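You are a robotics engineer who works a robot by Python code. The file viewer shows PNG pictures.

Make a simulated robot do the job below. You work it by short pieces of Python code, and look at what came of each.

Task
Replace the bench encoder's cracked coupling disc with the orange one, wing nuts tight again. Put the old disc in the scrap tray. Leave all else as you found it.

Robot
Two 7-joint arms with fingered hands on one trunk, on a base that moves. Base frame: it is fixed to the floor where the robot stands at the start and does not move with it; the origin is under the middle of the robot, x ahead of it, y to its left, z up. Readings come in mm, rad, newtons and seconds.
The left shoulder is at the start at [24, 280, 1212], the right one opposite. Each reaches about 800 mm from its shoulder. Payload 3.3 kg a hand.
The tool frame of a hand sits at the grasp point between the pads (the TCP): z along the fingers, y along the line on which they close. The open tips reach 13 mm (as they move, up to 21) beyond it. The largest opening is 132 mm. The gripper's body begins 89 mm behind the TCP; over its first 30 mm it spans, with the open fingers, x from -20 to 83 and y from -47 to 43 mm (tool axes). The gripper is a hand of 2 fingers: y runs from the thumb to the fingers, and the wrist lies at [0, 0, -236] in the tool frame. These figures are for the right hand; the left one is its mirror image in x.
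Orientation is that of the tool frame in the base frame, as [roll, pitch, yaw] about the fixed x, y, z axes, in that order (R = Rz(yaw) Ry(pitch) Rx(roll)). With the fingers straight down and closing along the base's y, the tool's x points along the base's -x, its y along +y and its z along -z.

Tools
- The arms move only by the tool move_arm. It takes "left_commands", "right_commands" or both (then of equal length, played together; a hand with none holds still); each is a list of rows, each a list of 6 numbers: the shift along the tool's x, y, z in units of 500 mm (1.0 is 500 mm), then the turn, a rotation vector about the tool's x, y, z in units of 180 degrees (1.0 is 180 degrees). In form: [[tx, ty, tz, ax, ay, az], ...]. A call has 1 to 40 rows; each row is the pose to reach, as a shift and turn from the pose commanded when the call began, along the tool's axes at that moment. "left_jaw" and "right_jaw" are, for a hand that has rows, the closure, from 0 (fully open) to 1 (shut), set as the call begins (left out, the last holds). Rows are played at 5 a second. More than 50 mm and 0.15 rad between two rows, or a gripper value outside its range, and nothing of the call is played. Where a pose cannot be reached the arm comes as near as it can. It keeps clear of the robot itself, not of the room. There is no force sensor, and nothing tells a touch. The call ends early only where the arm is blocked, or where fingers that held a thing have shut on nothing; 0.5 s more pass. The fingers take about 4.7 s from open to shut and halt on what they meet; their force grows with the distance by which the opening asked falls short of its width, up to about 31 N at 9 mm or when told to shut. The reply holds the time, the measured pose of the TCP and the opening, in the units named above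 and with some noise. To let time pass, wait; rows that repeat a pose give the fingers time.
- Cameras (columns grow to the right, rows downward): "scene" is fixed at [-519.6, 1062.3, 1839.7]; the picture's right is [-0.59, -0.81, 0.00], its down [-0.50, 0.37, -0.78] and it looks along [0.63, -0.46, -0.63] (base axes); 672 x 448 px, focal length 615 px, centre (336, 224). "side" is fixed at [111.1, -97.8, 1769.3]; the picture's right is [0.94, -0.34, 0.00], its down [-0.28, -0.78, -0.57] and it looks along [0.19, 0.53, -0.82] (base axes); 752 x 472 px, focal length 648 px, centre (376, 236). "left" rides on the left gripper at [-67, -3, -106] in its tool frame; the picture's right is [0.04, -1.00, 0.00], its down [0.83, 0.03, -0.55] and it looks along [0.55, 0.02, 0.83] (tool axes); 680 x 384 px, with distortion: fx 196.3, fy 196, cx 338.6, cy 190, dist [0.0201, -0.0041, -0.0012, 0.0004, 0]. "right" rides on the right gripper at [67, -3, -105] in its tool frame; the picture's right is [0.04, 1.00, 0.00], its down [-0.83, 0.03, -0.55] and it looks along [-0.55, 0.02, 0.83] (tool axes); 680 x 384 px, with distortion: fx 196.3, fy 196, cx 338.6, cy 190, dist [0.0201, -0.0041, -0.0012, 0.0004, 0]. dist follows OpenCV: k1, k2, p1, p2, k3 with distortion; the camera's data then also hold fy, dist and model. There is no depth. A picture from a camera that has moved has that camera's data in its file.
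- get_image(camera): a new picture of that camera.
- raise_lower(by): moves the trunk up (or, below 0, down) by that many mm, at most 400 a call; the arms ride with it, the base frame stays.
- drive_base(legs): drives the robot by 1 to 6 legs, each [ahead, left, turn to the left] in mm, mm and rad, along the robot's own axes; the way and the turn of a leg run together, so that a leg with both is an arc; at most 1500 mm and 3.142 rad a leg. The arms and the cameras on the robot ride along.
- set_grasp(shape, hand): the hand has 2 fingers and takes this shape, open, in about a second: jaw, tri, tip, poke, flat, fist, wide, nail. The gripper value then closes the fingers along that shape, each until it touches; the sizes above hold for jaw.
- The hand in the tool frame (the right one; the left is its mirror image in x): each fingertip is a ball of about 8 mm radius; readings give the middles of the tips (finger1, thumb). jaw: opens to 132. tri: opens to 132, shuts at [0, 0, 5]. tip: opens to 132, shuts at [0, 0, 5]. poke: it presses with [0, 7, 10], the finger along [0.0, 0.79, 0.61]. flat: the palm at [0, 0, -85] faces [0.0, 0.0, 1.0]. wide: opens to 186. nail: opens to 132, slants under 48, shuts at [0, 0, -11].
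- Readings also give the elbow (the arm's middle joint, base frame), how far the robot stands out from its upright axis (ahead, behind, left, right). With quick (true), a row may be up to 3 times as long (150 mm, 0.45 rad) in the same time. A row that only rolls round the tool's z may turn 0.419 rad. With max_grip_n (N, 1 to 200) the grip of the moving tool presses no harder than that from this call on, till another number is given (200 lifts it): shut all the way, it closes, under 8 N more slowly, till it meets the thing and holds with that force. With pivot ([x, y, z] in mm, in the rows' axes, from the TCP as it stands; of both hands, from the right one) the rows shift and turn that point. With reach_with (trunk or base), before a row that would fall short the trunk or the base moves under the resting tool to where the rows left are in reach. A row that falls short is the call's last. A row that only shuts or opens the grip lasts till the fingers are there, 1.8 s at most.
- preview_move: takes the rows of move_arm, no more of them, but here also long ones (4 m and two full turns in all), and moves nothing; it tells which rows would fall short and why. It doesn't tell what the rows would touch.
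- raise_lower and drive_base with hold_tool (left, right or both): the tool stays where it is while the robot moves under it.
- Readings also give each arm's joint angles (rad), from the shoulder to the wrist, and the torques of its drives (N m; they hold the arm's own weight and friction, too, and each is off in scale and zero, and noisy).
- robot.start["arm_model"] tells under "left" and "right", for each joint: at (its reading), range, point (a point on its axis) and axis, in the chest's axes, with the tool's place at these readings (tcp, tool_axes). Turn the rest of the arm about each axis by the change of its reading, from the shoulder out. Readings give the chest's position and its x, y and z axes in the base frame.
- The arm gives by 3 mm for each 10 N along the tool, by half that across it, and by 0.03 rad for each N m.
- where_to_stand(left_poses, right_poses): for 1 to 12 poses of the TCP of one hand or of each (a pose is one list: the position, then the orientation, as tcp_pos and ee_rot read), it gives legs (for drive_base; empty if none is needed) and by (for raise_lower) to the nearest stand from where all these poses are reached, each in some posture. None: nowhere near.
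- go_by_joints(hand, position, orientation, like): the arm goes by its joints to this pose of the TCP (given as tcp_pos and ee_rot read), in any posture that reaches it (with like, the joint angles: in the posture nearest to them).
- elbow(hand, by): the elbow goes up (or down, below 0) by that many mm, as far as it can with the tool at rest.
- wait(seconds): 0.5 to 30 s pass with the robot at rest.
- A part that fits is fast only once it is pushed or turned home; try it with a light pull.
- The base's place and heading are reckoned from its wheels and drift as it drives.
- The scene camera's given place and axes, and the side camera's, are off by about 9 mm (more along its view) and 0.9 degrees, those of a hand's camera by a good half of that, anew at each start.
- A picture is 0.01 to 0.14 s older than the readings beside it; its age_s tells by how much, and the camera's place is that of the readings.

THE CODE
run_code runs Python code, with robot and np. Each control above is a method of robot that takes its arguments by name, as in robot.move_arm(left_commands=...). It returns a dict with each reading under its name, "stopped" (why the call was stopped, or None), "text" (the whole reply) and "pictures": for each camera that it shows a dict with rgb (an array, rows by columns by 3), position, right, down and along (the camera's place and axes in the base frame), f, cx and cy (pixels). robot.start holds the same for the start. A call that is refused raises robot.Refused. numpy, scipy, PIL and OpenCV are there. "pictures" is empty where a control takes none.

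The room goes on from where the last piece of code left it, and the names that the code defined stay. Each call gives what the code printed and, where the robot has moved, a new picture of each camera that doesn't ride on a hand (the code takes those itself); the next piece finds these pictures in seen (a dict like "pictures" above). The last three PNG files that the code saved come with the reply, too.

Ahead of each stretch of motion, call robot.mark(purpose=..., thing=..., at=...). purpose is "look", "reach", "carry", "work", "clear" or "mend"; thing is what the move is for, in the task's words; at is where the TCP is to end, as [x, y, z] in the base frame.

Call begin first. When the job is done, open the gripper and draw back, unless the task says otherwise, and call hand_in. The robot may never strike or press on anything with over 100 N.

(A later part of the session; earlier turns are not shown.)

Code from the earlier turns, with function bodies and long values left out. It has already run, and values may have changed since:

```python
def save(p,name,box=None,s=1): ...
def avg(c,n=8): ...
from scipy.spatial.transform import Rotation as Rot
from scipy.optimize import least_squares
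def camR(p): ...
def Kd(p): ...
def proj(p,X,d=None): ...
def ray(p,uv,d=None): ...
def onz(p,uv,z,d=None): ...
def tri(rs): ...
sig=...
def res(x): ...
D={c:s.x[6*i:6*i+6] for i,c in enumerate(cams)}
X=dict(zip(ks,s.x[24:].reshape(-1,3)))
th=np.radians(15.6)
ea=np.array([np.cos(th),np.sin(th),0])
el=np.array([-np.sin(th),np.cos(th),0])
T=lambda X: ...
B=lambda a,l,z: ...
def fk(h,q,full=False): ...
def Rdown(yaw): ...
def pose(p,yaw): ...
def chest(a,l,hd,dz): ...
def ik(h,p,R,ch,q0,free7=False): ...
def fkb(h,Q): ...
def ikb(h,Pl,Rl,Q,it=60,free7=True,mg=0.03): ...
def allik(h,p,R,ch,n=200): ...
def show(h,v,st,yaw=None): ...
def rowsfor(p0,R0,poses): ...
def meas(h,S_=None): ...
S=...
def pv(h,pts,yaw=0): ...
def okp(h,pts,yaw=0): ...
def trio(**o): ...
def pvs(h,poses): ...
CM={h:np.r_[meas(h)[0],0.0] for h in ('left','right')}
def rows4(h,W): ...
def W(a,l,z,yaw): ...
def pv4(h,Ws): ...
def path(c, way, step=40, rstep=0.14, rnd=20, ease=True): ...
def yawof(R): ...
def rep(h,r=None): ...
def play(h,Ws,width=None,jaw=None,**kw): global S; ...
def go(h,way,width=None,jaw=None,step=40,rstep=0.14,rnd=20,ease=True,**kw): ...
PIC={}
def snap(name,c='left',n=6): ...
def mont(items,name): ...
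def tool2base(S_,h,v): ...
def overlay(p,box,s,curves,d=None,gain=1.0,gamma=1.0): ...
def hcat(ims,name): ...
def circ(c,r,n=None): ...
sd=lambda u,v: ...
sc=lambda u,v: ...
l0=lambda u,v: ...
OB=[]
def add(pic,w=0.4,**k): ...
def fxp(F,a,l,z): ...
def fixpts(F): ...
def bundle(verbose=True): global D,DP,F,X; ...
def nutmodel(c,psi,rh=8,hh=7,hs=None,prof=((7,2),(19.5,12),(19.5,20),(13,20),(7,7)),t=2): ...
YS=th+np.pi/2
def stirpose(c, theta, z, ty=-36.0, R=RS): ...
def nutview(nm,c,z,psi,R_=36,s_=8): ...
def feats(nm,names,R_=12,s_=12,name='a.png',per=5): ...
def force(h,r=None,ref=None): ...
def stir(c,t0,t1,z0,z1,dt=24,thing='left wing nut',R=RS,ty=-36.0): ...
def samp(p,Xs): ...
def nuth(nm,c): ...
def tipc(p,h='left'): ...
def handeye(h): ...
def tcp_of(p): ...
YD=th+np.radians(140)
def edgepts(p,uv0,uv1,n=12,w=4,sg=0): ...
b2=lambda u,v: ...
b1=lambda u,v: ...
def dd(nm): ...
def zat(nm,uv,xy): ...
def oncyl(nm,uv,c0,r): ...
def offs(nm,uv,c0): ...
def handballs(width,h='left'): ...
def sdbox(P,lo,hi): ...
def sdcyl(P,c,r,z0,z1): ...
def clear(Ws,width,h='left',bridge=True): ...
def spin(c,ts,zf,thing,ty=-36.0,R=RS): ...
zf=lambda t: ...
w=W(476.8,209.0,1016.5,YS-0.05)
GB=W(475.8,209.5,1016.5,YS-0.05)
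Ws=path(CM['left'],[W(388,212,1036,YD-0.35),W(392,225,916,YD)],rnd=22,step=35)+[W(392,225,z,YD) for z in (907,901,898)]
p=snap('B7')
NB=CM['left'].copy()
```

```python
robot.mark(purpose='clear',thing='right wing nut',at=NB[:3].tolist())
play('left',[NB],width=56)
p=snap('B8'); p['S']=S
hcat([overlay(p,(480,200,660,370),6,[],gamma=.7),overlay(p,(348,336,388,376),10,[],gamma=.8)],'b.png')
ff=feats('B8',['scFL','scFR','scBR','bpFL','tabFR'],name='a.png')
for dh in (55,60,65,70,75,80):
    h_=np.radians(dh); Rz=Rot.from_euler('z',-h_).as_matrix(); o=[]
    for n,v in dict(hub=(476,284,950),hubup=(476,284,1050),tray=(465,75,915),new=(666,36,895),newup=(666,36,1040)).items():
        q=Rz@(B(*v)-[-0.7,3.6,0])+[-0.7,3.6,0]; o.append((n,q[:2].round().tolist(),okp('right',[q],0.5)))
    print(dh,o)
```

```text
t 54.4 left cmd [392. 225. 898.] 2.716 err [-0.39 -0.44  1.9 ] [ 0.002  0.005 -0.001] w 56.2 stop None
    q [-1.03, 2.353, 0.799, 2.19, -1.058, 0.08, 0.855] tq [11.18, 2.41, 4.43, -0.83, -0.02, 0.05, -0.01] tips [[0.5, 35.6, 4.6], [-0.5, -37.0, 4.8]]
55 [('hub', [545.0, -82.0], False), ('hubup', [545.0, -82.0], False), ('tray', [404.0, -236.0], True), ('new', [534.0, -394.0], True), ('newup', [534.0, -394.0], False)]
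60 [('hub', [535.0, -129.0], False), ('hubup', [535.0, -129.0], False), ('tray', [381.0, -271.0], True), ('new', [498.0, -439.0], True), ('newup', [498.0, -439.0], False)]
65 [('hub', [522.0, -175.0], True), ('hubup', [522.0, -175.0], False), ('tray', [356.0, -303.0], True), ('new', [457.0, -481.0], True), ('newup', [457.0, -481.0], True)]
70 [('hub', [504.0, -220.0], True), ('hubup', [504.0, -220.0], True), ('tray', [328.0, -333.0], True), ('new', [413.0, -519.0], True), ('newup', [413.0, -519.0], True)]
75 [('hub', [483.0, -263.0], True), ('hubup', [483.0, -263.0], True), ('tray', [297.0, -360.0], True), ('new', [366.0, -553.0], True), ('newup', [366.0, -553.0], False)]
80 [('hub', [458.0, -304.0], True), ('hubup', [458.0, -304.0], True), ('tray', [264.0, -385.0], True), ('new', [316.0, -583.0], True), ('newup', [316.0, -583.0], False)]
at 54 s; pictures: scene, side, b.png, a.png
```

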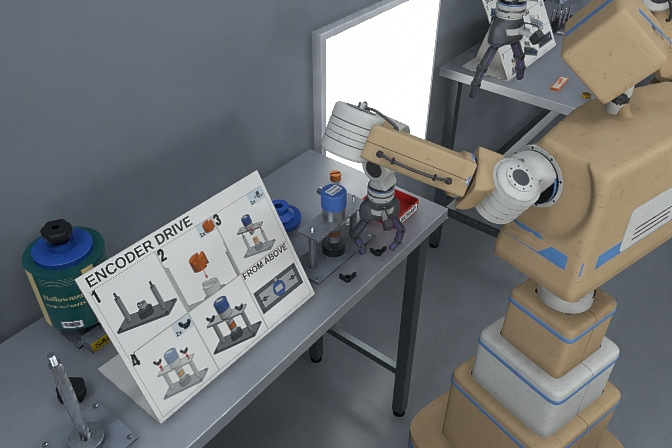

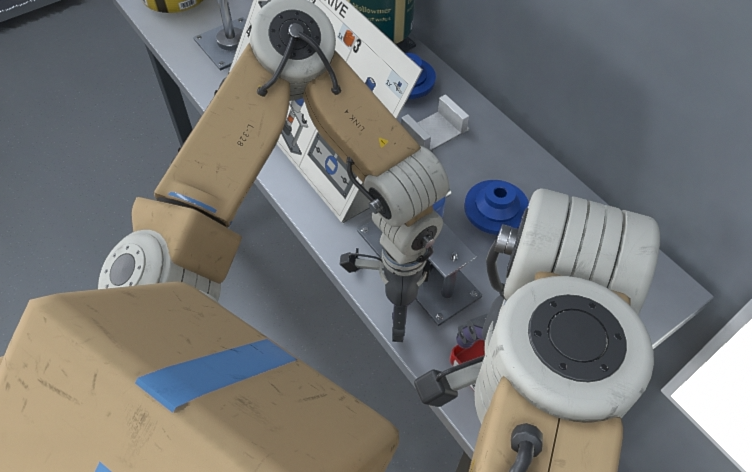

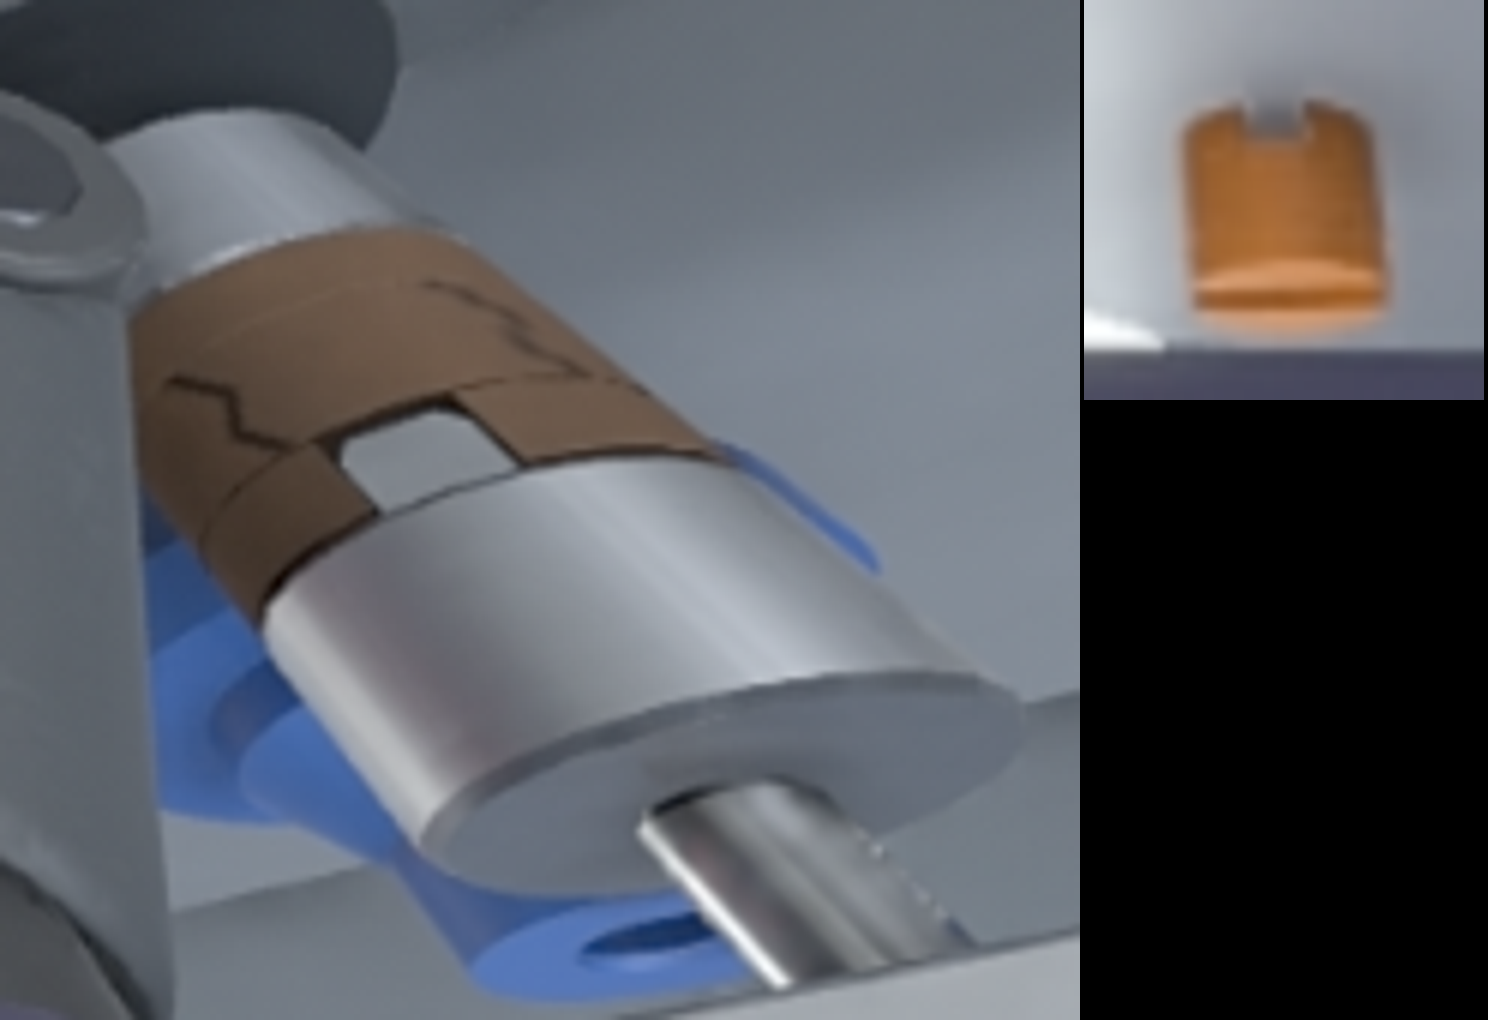

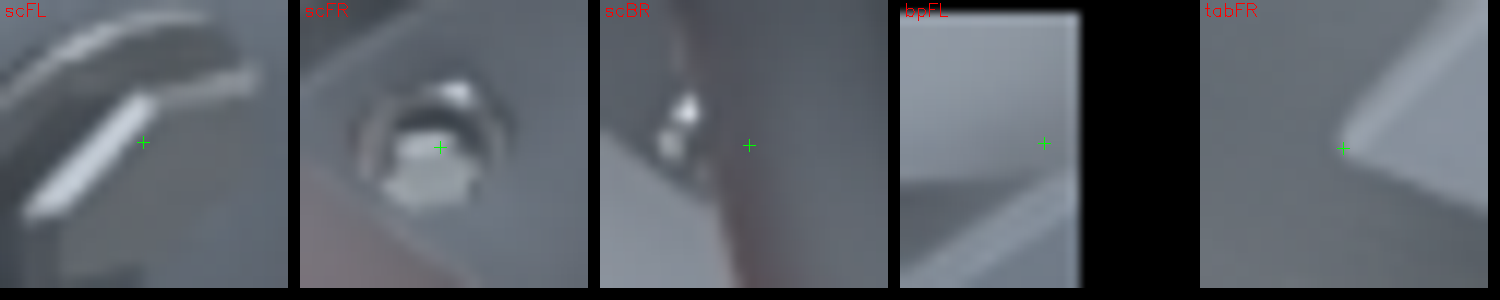

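```python
YE=th+np.pi+F[2]
Ws=path(CM['left'],[W(390,226,985,YD+0.1),W(412,260,1092,YE-0.25),W(476,284,1092,YE),W(476,284,1078,YE)],rnd=[40,35,10],step=38)
clear(Ws,80); pv4('left',Ws); print(len(Ws))
robot.mark(purpose='reach',thing='encoder with its bridge plate',at=B(476,284,1043).tolist())
play('left',Ws,width=80)
p=snap('E1'); p['S']=S
def fixcurves(F,dz=0):
    return [np.array([fxp(F,i*F[5],j*F[4],F[3]+dz) for i,j in ((1,1),(1,-1),(-1,-1),(-1,1),(1,1))]),circ(fxp(F,0,F[6],F[3]+F[7]),3.2),circ(fxp(F,0,-F[6],F[3]+F[7]),3.2),circ(fxp(F,0,0,1059+dz),29)]
hcat([overlay(p,(170,40,510,300),4,fixcurves(F),D['left'])],'a.png')
```

```text
{'board': 89.0, 'posts': 53.2, 'studs': 52.1, 'cone': 155.3, 'tray': 54.1, 'enc': 11.7, 'bridge': 10.6, 'gland': 42.6}
every row is in reach
9
t 57.3 left cmd [ 476.  284. 1078.] 3.406 err [-0.96  0.64  1.5 ] [-0.002  0.003 -0.001] w 78.2 stop None
    q [-0.534, 2.457, 0.592, 1.707, -1.274, 0.684, 1.012] tq [11.11, 4.65, 4.11, -2.64, 0.05, -0.02, 0.03] tips [[0.2, 48.6, 5.1], [0.1, -48.3, 4.5]]
at 57 s; pictures: scene, side, a.png
```

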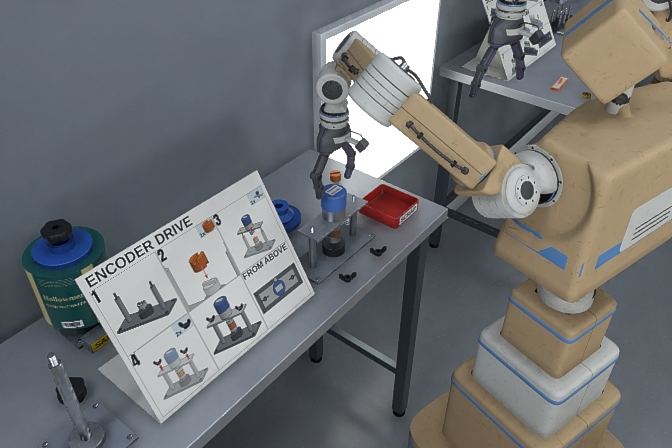

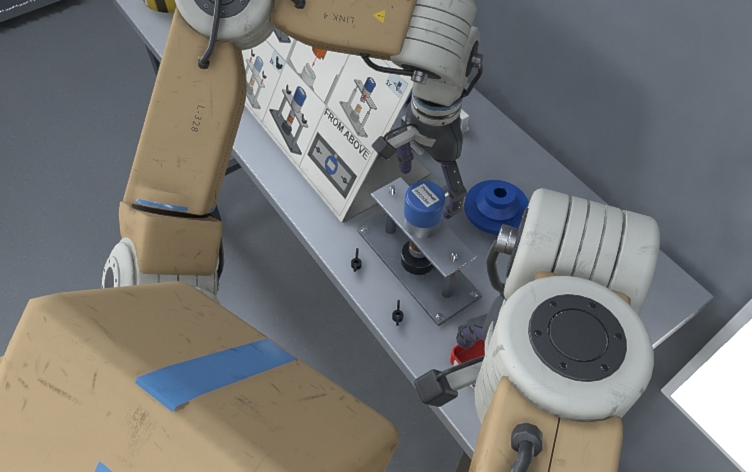

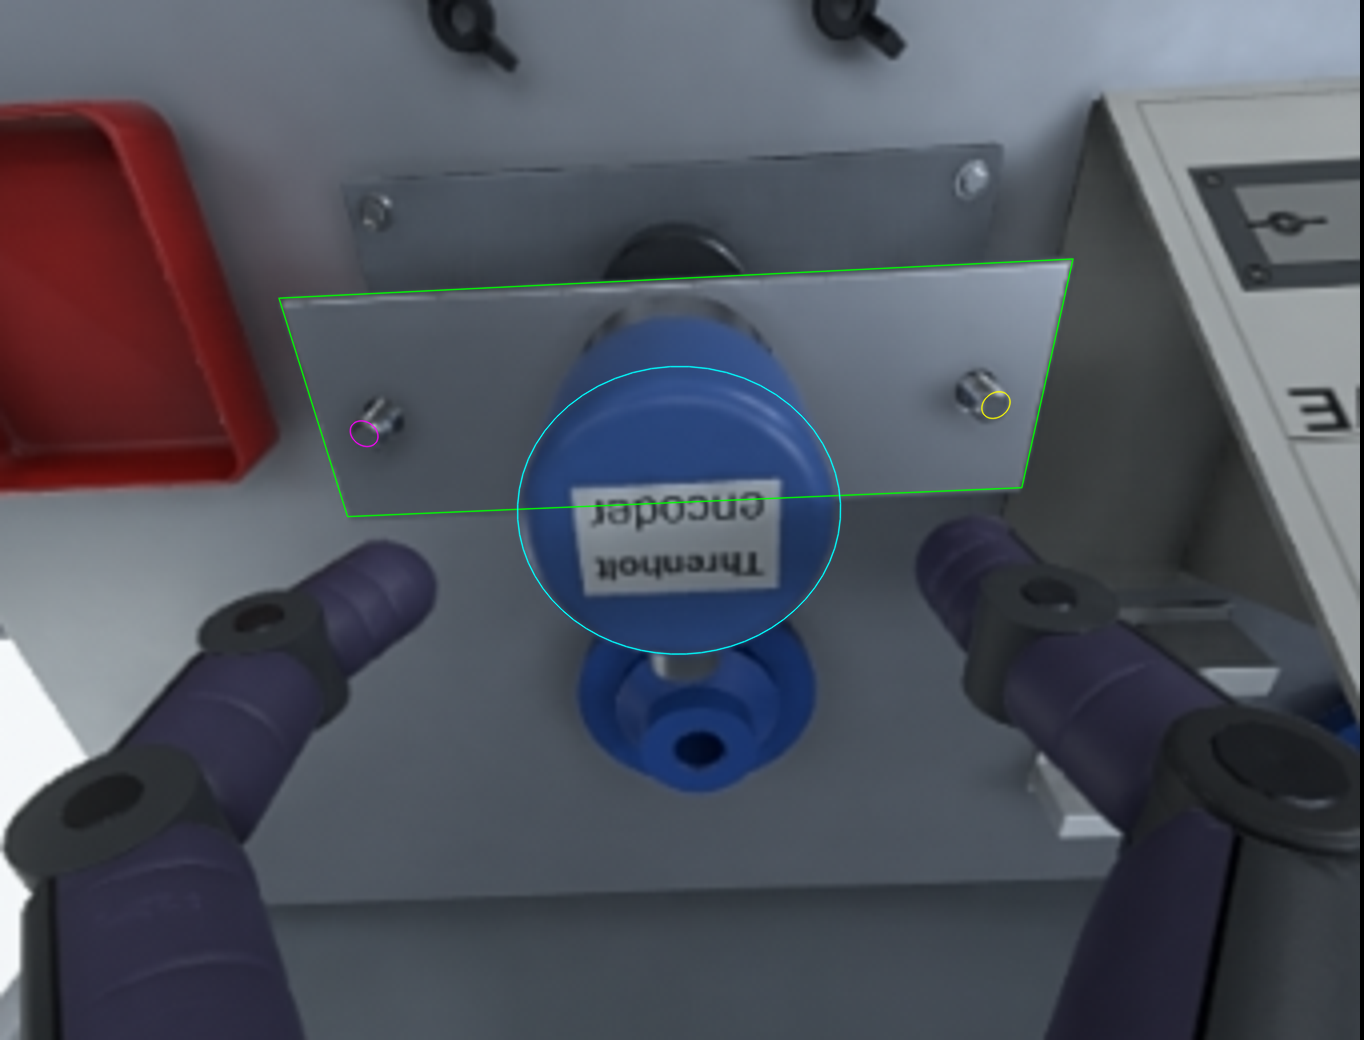

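```python
GE=W(477,284,1044,YE)
go('left',[GE],step=20)
p=snap('E2'); p['S']=S
play('left',[GE],jaw=1,max_grip_n=28)
p=snap('E3'); p['S']=S
hcat([overlay(PIC[n],(200,60,480,290),2.6,fixcurves(F),D['left']) for n in ('E2','E3')],'a.png')
```

```text
t 58.2 left cmd [ 477.  284. 1044.] 3.406 err [-0.22  0.15  0.7 ] [-0.002  0.005 -0.001] w 78.2 stop None
    q [-0.6, 2.421, 0.593, 1.756, -1.21, 0.602, 1.066] tq [10.56, 4.58, 4.2, -2.4, 0.06, -0.05, 0.03] tips [[0.2, 48.6, 5.1], [0.1, -48.3, 4.5]]
t 60.2 left cmd [ 477.  284. 1044.] 3.406 err [-0.76  0.09  0.9 ] [-0.003  0.003 -0.001] w 50.4 stop None
    q [-0.6, 2.417, 0.593, 1.758, -1.208, 0.599, 1.068] tq [10.86, 4.92, 4.9, -2.34, 0.2, 0.2, 0.02] tips [[0.3, 32.7, 4.1], [-0.3, -32.7, 4.0]]
at 60 s; pictures: scene, side, a.png
```

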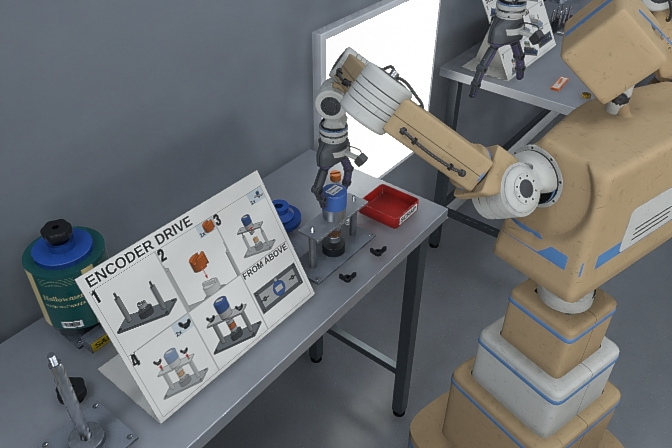

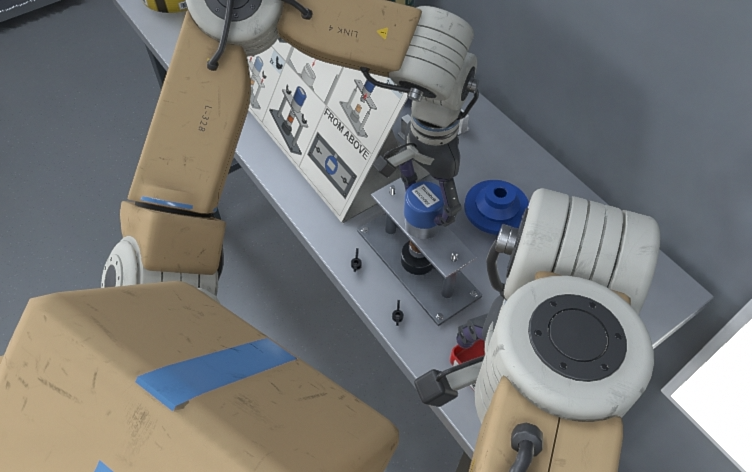

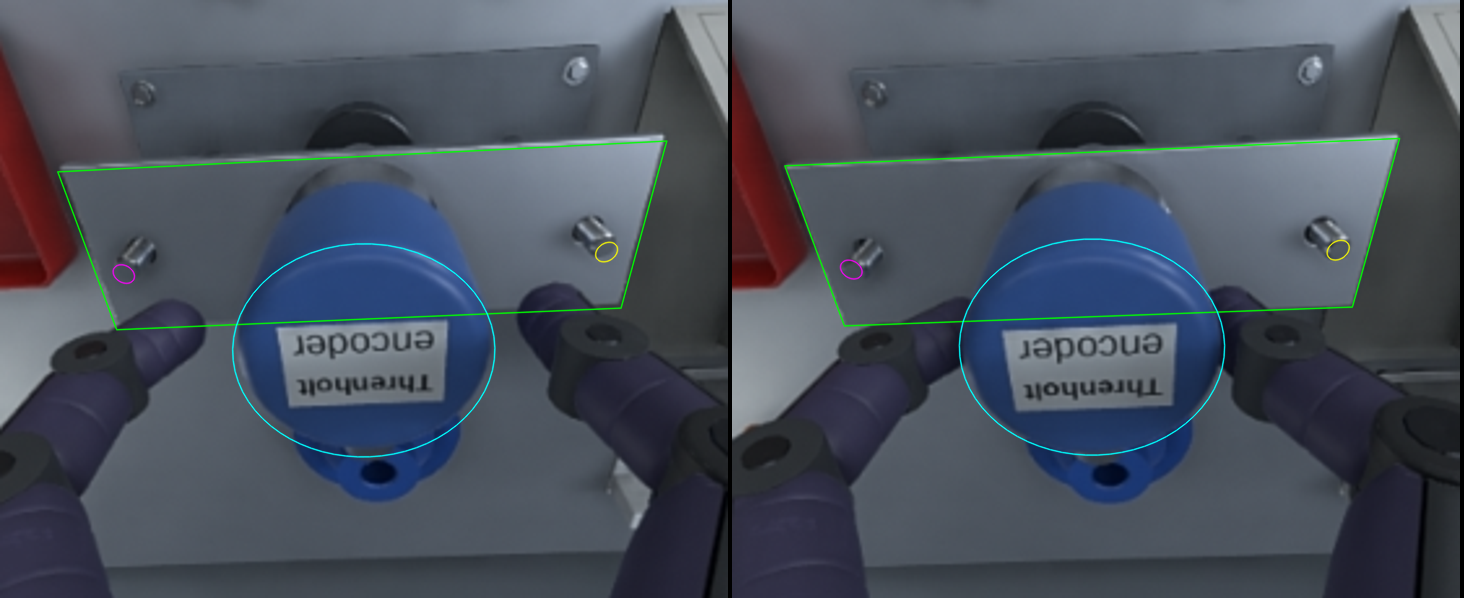

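```python
snap('E3side','side'); snap('E3scene','scene')
robot.mark(purpose='carry',thing='encoder with its bridge plate',at=(GE[:3]+[0,0,27]).tolist())
play('left',[GE+[0,0,z,0] for z in (3,7,12,17,22,27)])
p=snap('E4'); p['S']=S; snap('E4side','side'); snap('E4scene','scene')
hcat([overlay(PIC[n],(200,60,480,290),2.6,[]) for n in ('E3','E4')],'a.png')
hcat([overlay(PIC['E4side'],(350,150,490,330),5,[]),overlay(PIC['E4scene'],(285,160,395,295),6.6,[])],'b.png')
```

```text
t 61.8 left cmd [ 477.  284. 1071.] 3.406 err [-1.02 -0.46  1.  ] [-0.002  0.003 -0.001] w 50.3 stop None
    q [-0.545, 2.452, 0.586, 1.721, -1.253, 0.67, 1.03] tq [12.41, 5.75, 4.89, -3.57, -0.06, 0.07, -0.01] tips [[0.3, 32.7, 4.1], [-0.3, -32.7, 4.0]]
at 62 s; pictures: scene, side, a.png, b.png
```

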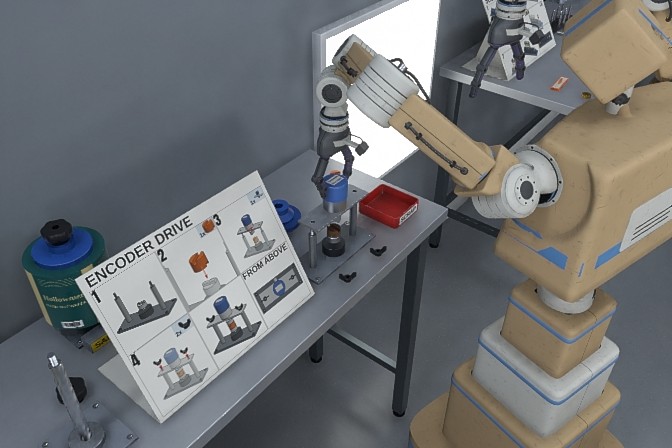

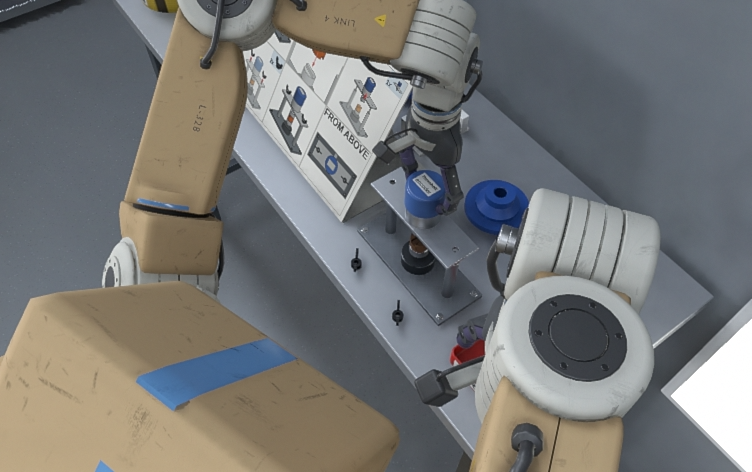

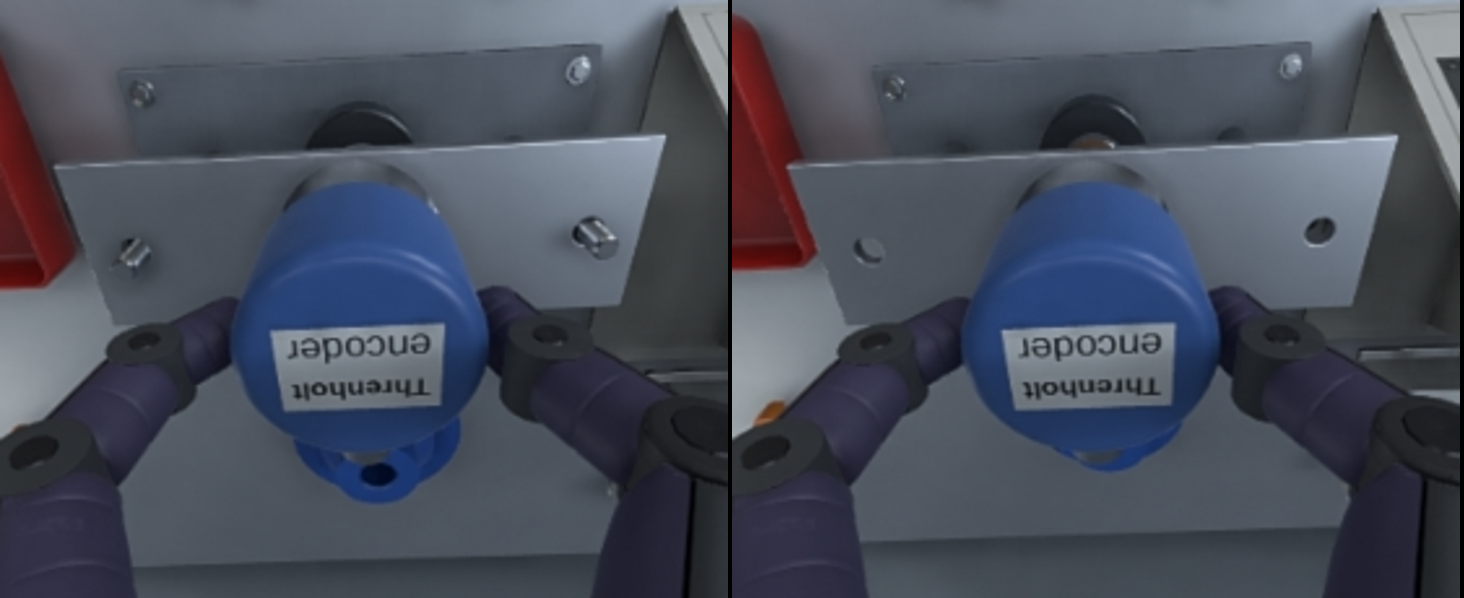

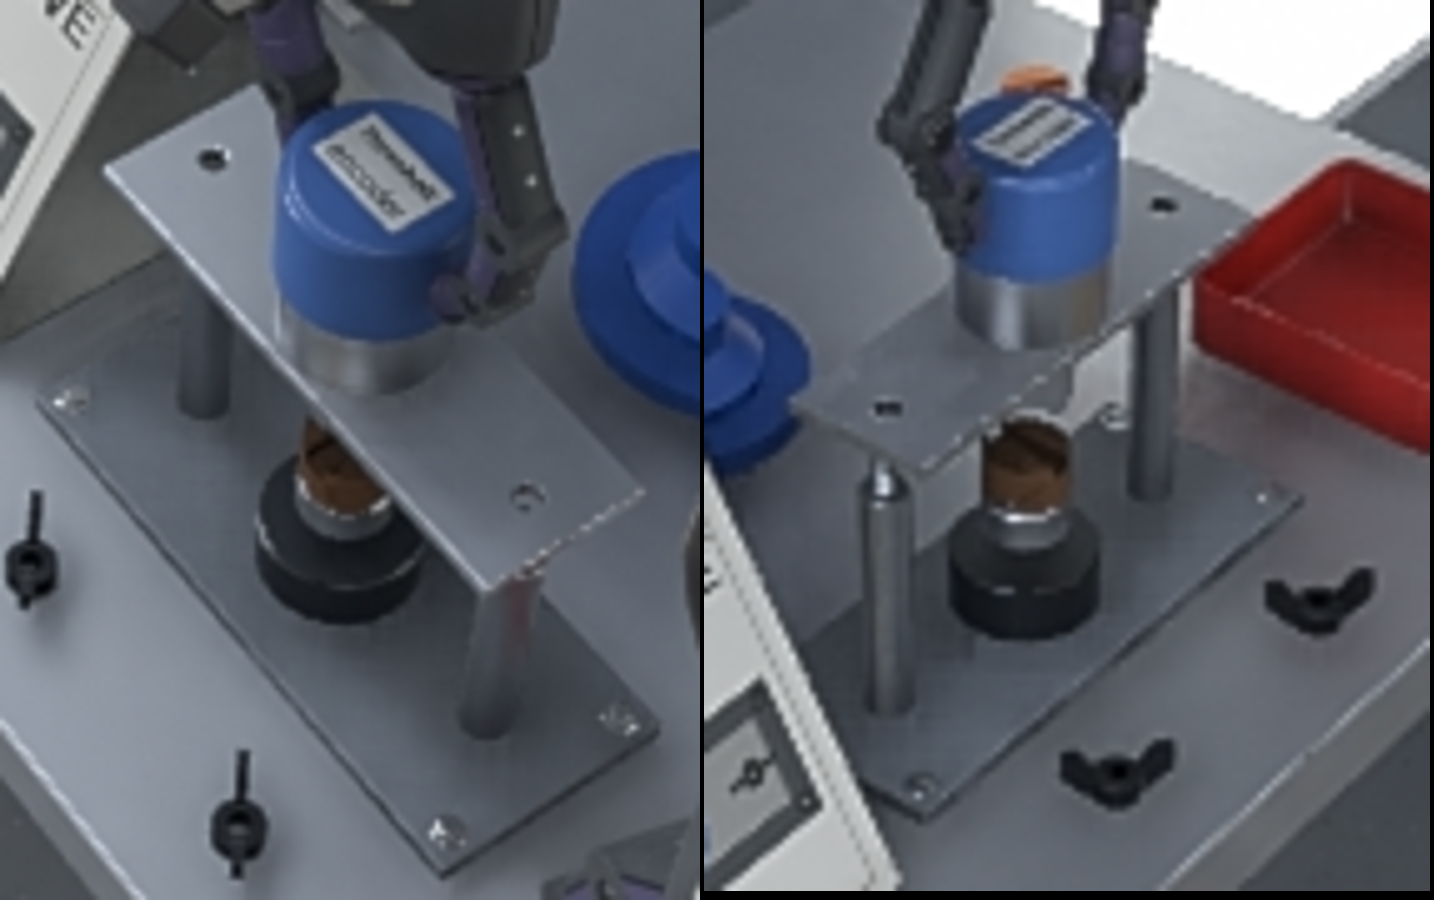

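```python
def play2(WL,WR,**kw):
    global S
    S=robot.move_arm(left_commands=rows4('left',WL),right_commands=rows4('right',WR),**kw)
    CM['left']=np.array(WL[-1],float); CM['right']=np.array(WR[-1],float); rep('left'); rep('right')
def resample(c,Ws,n):
    A=np.array([c]+list(Ws)); t=np.linspace(0,len(Ws),n+1)[1:]; return [np.array([np.interp(x,np.arange(len(A)),A[:,k]) for k in range(4)]) for x in t]
TURN=np.radians(71)
WR=path(CM['right'],[np.r_[430,-215,1130,YS-TURN]],step=42)
WL=resample(CM['left'],path(CM['left'],[GE+[0,0,55,0],W(415,284,1112,YE)],rnd=25,step=18),len(WR))
print(len(WR),robot.preview_move(left_commands=rows4('left',WL),right_commands=rows4('right',WR))['text'])
robot.mark(purpose='carry',thing='encoder with its bridge plate',at=WL[-1][:3].tolist())
play2(WL,WR,right_jaw=1-48/132)
p=snap('E5'); p['S']=S; snap('E5side','side'); snap('E5scene','scene'); S_before=S; CM_before={h:CM[h].copy() for h in CM}
print(S['robot x, y, heading'],S['chest position'],S['chest axes'])
save(p,'a.png',None,2)
```

```text
9 every row is in reach
left fingertips at the last pose, as now bent (base frame): [[331.0, 353.0, 1108.0], [314.0, 416.0, 1109.0]]
right fingertips at the last pose, as now bent (base frame): [[387.0, -155.0, 1127.0], [471.0, -277.0, 1127.0]]
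t 64.8 left cmd [ 415.  284. 1112.] 3.406 err [-1.5  -0.76  0.6 ] [-0.002  0.003 -0.001] w 50.3 stop None
    q [-0.279, 2.417, 0.555, 1.969, -1.288, 0.761, 1.148] tq [9.43, 5.66, 4.76, -3.68, 0.01, 0.01, 0.02] tips [[0.3, 32.7, 4.1], [-0.3, -32.7, 4.0]]
t 64.8 right cmd [ 356.3 -322.7 1130. ] 0.604 err [-2.19 -1.15  4.3 ] [ 0.003 -0.001 -0.   ] w 48.7 stop None
    q [2.606, 0.127, -2.553, 1.504, -0.862, 1.045, 0.642] tq [10.92, 1.37, 2.09, -4.56, -0.11, 0.04, -0.27] tips [[-0.2, 32.3, 5.1], [0.1, -31.9, 3.2]]
[-0.7, 3.6, -0.0] [8.4, 1.4, 1209.9] [[0.9997, 0.0, -0.0246], [0.0, 1.0, -0.0013], [0.0246, 0.0013, 0.9997]]
at 65 s; pictures: scene, side, a.png
```

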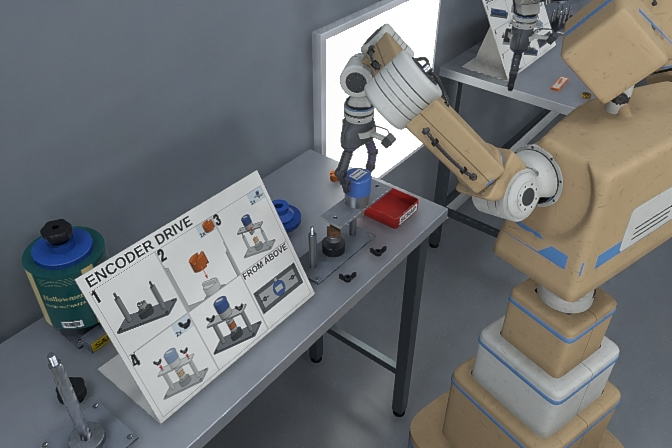

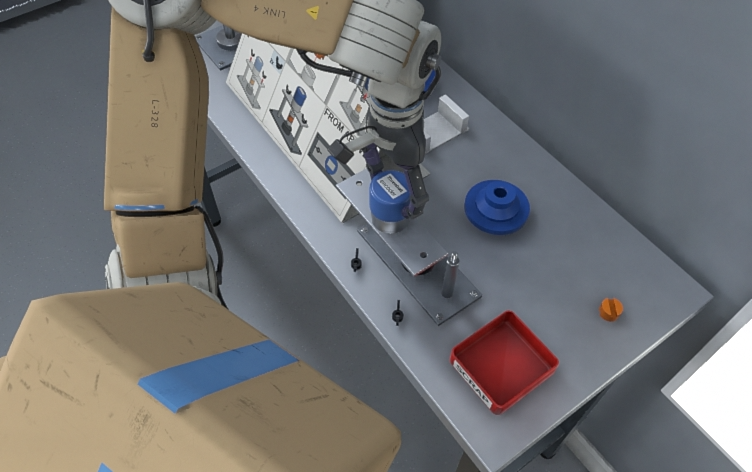

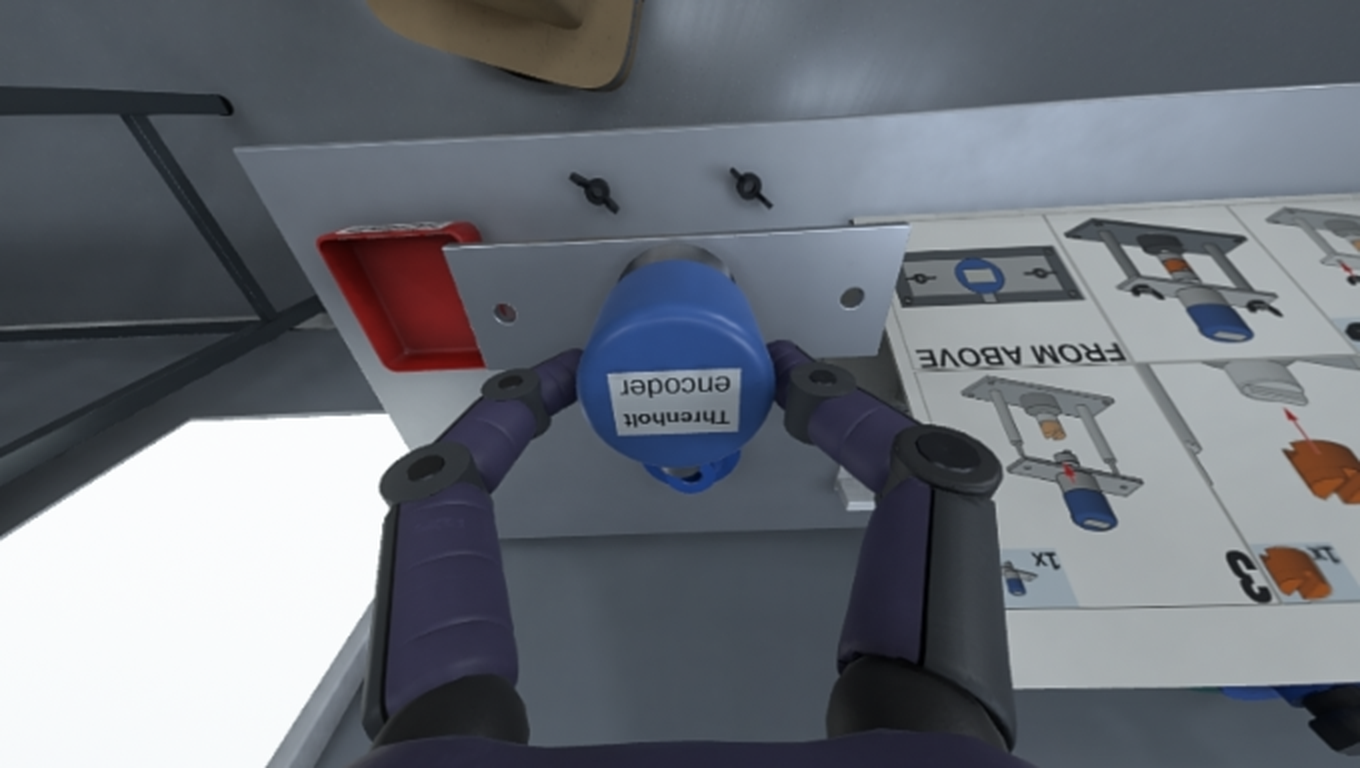

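```python
ps=PIC['E5side']
print('tray rim',[T(onz(ps,uv,908,D['side'])).round() for uv in [(449,353),(509,310),(561,364),(496,412)]])
print('nuts',[T(onz(ps,uv,888,D['side'])).round(1) for uv in [(356,263),(398,314.5)]])
print('disc',T(onz(ps,(612,307),900,D['side'])))
def discmodel(c,ang,r=15,h=20,sw=4.8,sd_=6):
    # c: bottom centre; ang: direction of the top slot (bench frame)
    u=np.cos(ang)*ea+np.sin(ang)*el; n=np.cross([0,0,1.],u); z=np.array([0,0,1.]); L=np.sqrt(r*r-sw*sw)
    o=[circ(c,r),circ(c+h*z,r)]
    o.append(np.array([c+h*z+i*L*u+j*sw*n-k*sd_*z for i,j,k in ((1,1,0),(-1,1,0),(-1,1,1),(-1,-1,1),(-1,-1,0),(1,-1,0),(1,-1,1),(1,1,1),(1,1,0))]))
    for i in (1,-1): o.append(np.array([c+i*L*n+j*sw*u+k*sd_*z for j,k in ((1,0),(1,1),(-1,1),(-1,0))]))
    return o
cN=B(666,36,880)
hcat([overlay(ps,(592,290,632,330),10,cs,D['side']) for cs in ([],discmodel(cN,np.radians(53)))]+[overlay(PIC['B8'],(348,336,388,376),10,discmodel(cN,np.radians(53)),D['left'])],'a.png')
robot.mark(purpose='reach',thing='cracked coupling disc',at=(Rot.from_euler('z',TURN).apply(CM['right'][:3])).tolist())
S=robot.drive_base(legs=[[0,0,float(TURN)]]); print(S['text'])
p=snap('R1','right'); p['S']=S; save(p,'b.png',None,2)
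```

```text
tray rim [array([407., 123., 908.]), array([526., 125., 908.]), array([528.,  16., 908.]), array([403.,  17., 908.])]
nuts [array([392.6, 340. , 888. ]), array([391.5, 225. , 888. ])]
disc [663.63   38.314 900.   ]
time_s: 68.1
left_tcp_pos: [-226.3, 448.1, 1111.7]
left_ee_rot: [3.14, 0.002, 1.432]
left_width: 50.3
left_shape: jaw
left_fingertips: [[0.3, 32.7, 4.1], [-0.3, -32.7, 4.0]]
left_joint angles: [-0.279, 2.417, 0.555, 1.97, -1.288, 0.761, 1.15]
left_joint torques: [8.98, 6.39, 4.9, -3.85, 0.05, 0.03, 0.01]
left_elbow: [-378.3, 285.8, 1426.8]
right_tcp_pos: [367.4, 308.1, 1132.5]
right_ee_rot: [3.14, -0.001, -1.373]
right_width: 48.7
right_shape: jaw
right_fingertips: [[-0.2, 32.3, 5.1], [0.1, -31.9, 3.2]]
right_joint angles: [2.606, 0.127, -2.555, 1.503, -0.862, 1.045, 0.641]
right_joint torques: [11.15, 1.61, 2.28, -4.38, -0.11, -0.11, -0.22]
right_elbow: [355.7, 63.6, 1444.8]
trunk travel left (down, up): [-493.0, 268.0]
robot x, y, heading: [2.4, 0.3, 1.166]
stands out: [476.0, 284.0, 540.0, 366.0]
chest position: [2.6, 8.8, 1210.6]
chest axes: [[0.3934, 0.919, -0.0246], [-0.9193, 0.3935, -0.0017], [0.0081, 0.0232, 0.9997]]
at 68 s; pictures: scene, side, a.png, b.png
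```

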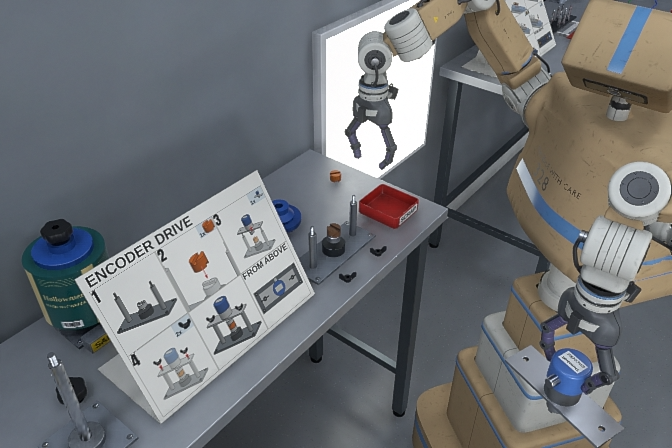

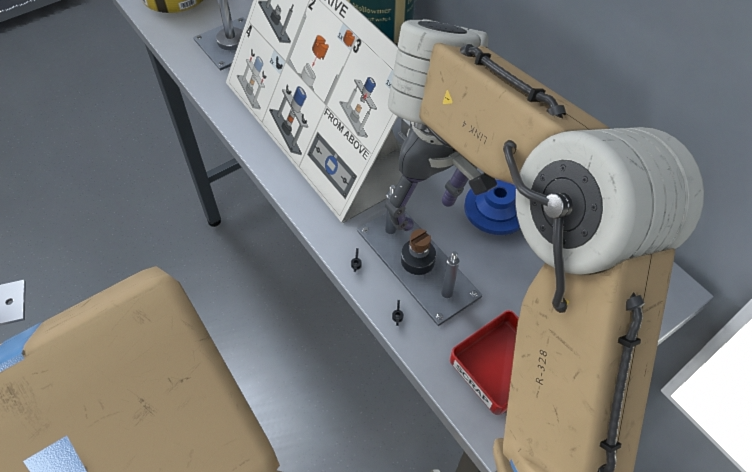

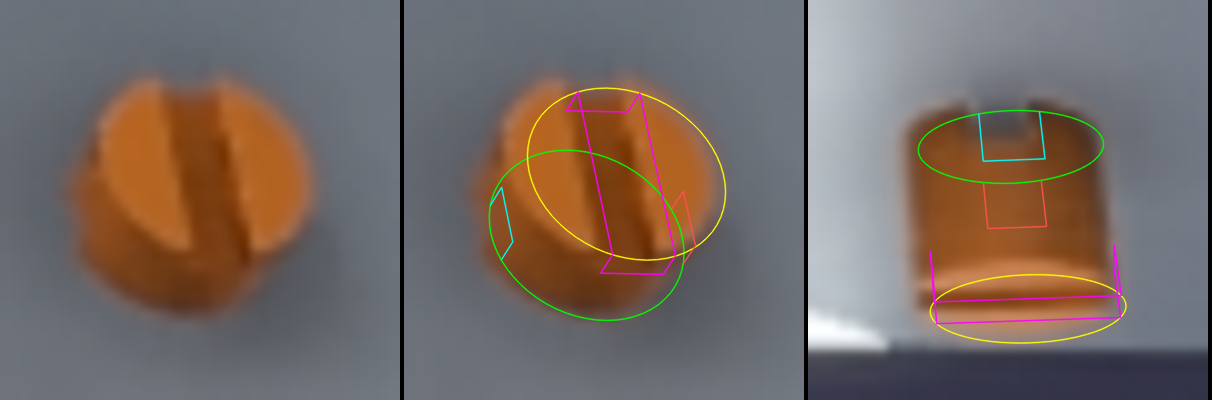

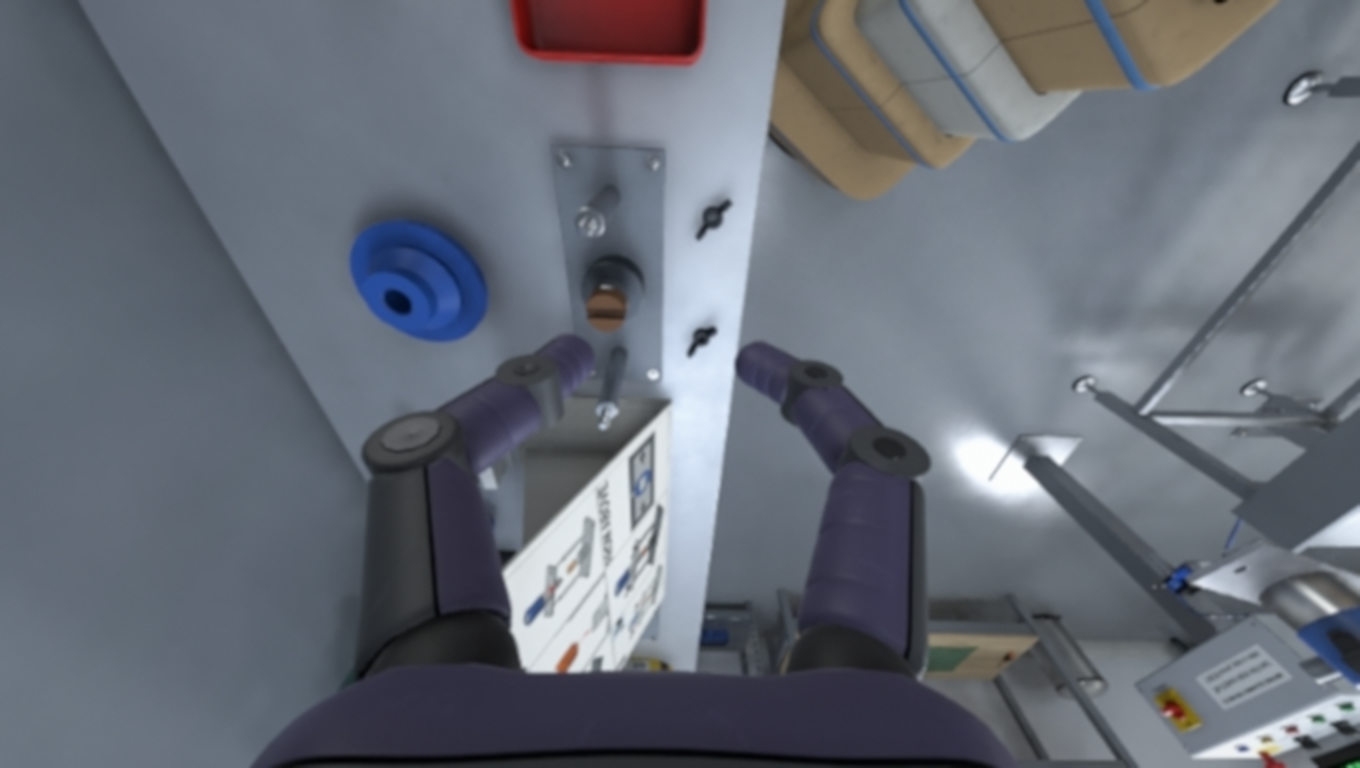

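```python
def rebase(b0,b1):
    d=b1[2]-b0[2]; Rz=Rot.from_euler('z',d).as_matrix()
    for h in CM:
        CM[h]=np.r_[Rz@(CM[h][:3]-[b0[0],b0[1],0])+[b1[0],b1[1],0],CM[h][3]+d]; rep(h)
rebase(S_before['robot x, y, heading'],S['robot x, y, heading']); BASE2=S['robot x, y, heading']
p=PIC['R1']
for d in (None,D['right']):
    print([T(onz(p,(u/2,v/2),z,d)).round(1) for u,v,z in ((565,160,891),(655,164,891),(653,375,891),(605,313,956),(397,301,941))])
print([T(X[k]).round(1) for k in ('scBR','scFR','scFL','cone')])
pv4('right',[W(476,284,1030,YS),W(476,284,950,YS),W(476,284,1040,YS),W(465,70,1040,YS),W(465,70,900,YS),W(465,70,960,YS),W(664,37,960,YS+.93),W(664,37,893,YS+.93),W(664,37,1000,YS+.93),W(540,260,1020,YS),W(476,284,1000,YS)])
```

```text
t 68.1 left cmd [ -92.   491.2 1112. ] 4.572 err [-5.49  1.21 -0.3 ] [-0.003 -0.001  0.001] w 50.3 stop None
    q [-0.279, 2.417, 0.555, 1.97, -1.288, 0.761, 1.15] tq [8.98, 6.39, 4.9, -3.85, 0.05, 0.03, 0.01] tips [[0.3, 32.7, 4.1], [-0.3, -32.7, 4.0]]
t 68.1 right cmd [ 442.6  198.4 1130. ] 1.77 err [-5.89 -0.43  2.5 ] [-0.001  0.002 -0.001] w 48.7 stop None
    q [2.606, 0.127, -2.555, 1.503, -0.862, 1.045, 0.641] tq [11.15, 1.61, 2.28, -4.38, -0.11, -0.11, -0.22] tips [[-0.2, 32.3, 5.1], [0.1, -31.9, 3.2]]
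[array([521.4, 156.4, 891. ]), array([452.2, 161.1, 891. ]), array([466.9, 355.8, 891. ]), array([494.2, 255.3, 956. ]), array([661.3, 246.7, 941. ])]
[array([519.9, 155.3, 891. ]), array([448.8, 160.1, 891. ]), array([463.9, 361.8, 891. ]), array([492.5, 257.7, 956. ]), array([665.8, 248.9, 941. ])]
[array([509.9, 184. , 891.1]), array([440.2, 184.5, 891.1]), array([441.7, 383.9, 891.1]), array([646.7, 285.4, 941.2])]
right hand would fall short: row 10 (row 10: joint 3 at its end (1 is at the shoulder); short by 15.0 mm and 0.052 rad; another posture of the arm reaches the last pose; with reach_with the robot looks for a place from which the rows are in reach)
at 68 s; pictures: scene, side
```

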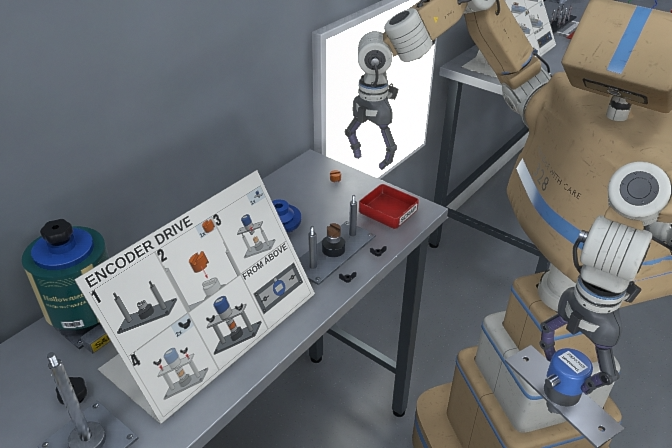

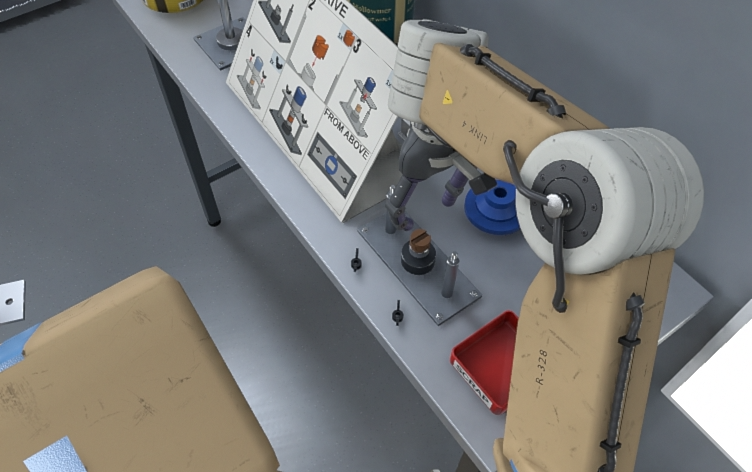

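```python
FR=np.zeros(4)   # reckoned frame -> bench-fixed frame: turn, shift
def toworld(p,fr):
    q=dict(p); raw=p.get('raw') or {k:np.array(p[k]) for k in ('position','right','down','along')}; q['raw']=raw
    Rz=Rot.from_euler('z',fr[0]).as_matrix()
    for k in raw: q[k]=Rz@raw[k]
    q['position']=q['position']+fr[1:]; q['fr']=np.array(fr); return q
def meas(h,S_=None,fr=None):
    S_=S_ or S; fr=FR if fr is None else fr; Rz=Rot.from_euler('z',fr[0]).as_matrix()
    return Rz@np.array(S_[h+'_tcp_pos'])+fr[1:],Rz@Rot.from_euler('xyz',S_[h+'_ee_rot']).as_matrix()
_snap=snap
def snap(name,c='left',n=6):
    p=_snap(name,c,n)
    if c in('left','right'): p=toworld(p,FR)
    p['S']=S; PIC[name]=p; return p
def setframe(fr):
    global FR
    for h in CM:
        raw=Rot.from_euler('z',-FR[0]).apply(CM[h][:3]-FR[1:]); CM[h]=np.r_[Rot.from_euler('z',fr[0]).apply(raw)+fr[1:],CM[h][3]-FR[0]+fr[0]]
    FR=np.array(fr)
for h in CM: CM[h][:2]=meas(h)[0][:2]
X['old']=fxp(F,0,0,956); X['nutA']=B(393,339.8,888.5); X['nutB']=B(391.3,224.8,888.5)
ROB=[('R1',n,np.array(uv)/2,0.6) for n,uv in dict(scBR=(565,160),scFR=(655,164),scFL=(653,375),old=(605,313),cone=(397,301),nutB=(713,218),nutA=(701,339)).items()]
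RKN=[]
def fitright():
    def res(x):
        fr=x[:4]; d=x[4:]; pw={n:toworld(PIC[n],fr) for n in {o[0] for o in ROB+RKN}}
        r=[(proj(pw[p],X[n],d)[0]-uv)/w for p,n,uv,w in ROB]+[(proj(PIC[p],X[n],d)[0]-uv)/1.5 for p,n,uv,w in OB if p=='0right']
        for p,v,uv,w in RKN:
            t,R=meas('right',PIC[p]['S'],fr); r.append((proj(pw[p],t+R@v,d)[0]-uv)/w)
        return np.concatenate(r+[d/sig['right'],[fr[3]/3]])
    s=least_squares(res,np.r_[0.06,np.zeros(9)],loss='soft_l1',x_scale='jac'); print(s.x,'res',(s.fun[:2*len(ROB)]*np.repeat([o[3] for o in ROB],2)).round(1))
    setframe(s.x[:4]); D['right']=s.x[4:]
    for n in {o[0] for o in ROB}: PIC[n]=toworld(PIC[n],FR)
fitright(); rep('right')
p=PIC['R1']; ims=[]
for t in tool2base(S,'right',S['right_fingertips']):
    uv=proj(p,t)[0]; print(uv); u,v=uv.round().astype(int); print(u-20,v-20)
    ims.append(overlay(p,(u-20,v-20,u+20,v+20),10,[circ(t,8,t-p['position']),t[None]],gamma=.7))
hcat(ims,'a.png')
```

```text
[ 0.063  3.834 -3.418 -1.524  2.682  1.646 -7.733 -0.006  0.005  0.001] res [ 0.1 -0.4 -0.2 -0.2  0.1 -0.1  0.6  0.3  0.1 -0.  -0.6  0.7 -0.1 -0.2]
t 68.1 right cmd [ 426.1  220.9 1128.5] 1.833 err [0.  0.  2.5] [-0.001  0.002 -0.001] w 48.7 stop None
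    q [2.606, 0.127, -2.555, 1.503, -0.862, 1.045, 0.641] tq [11.15, 1.61, 2.28, -4.38, -0.11, -0.11, -0.22] tips [[-0.2, 32.3, 5.1], [0.1, -31.9, 3.2]]
[386.767 182.523]
367 163
[289.18  180.133]
269 160
at 68 s; pictures: a.png
```

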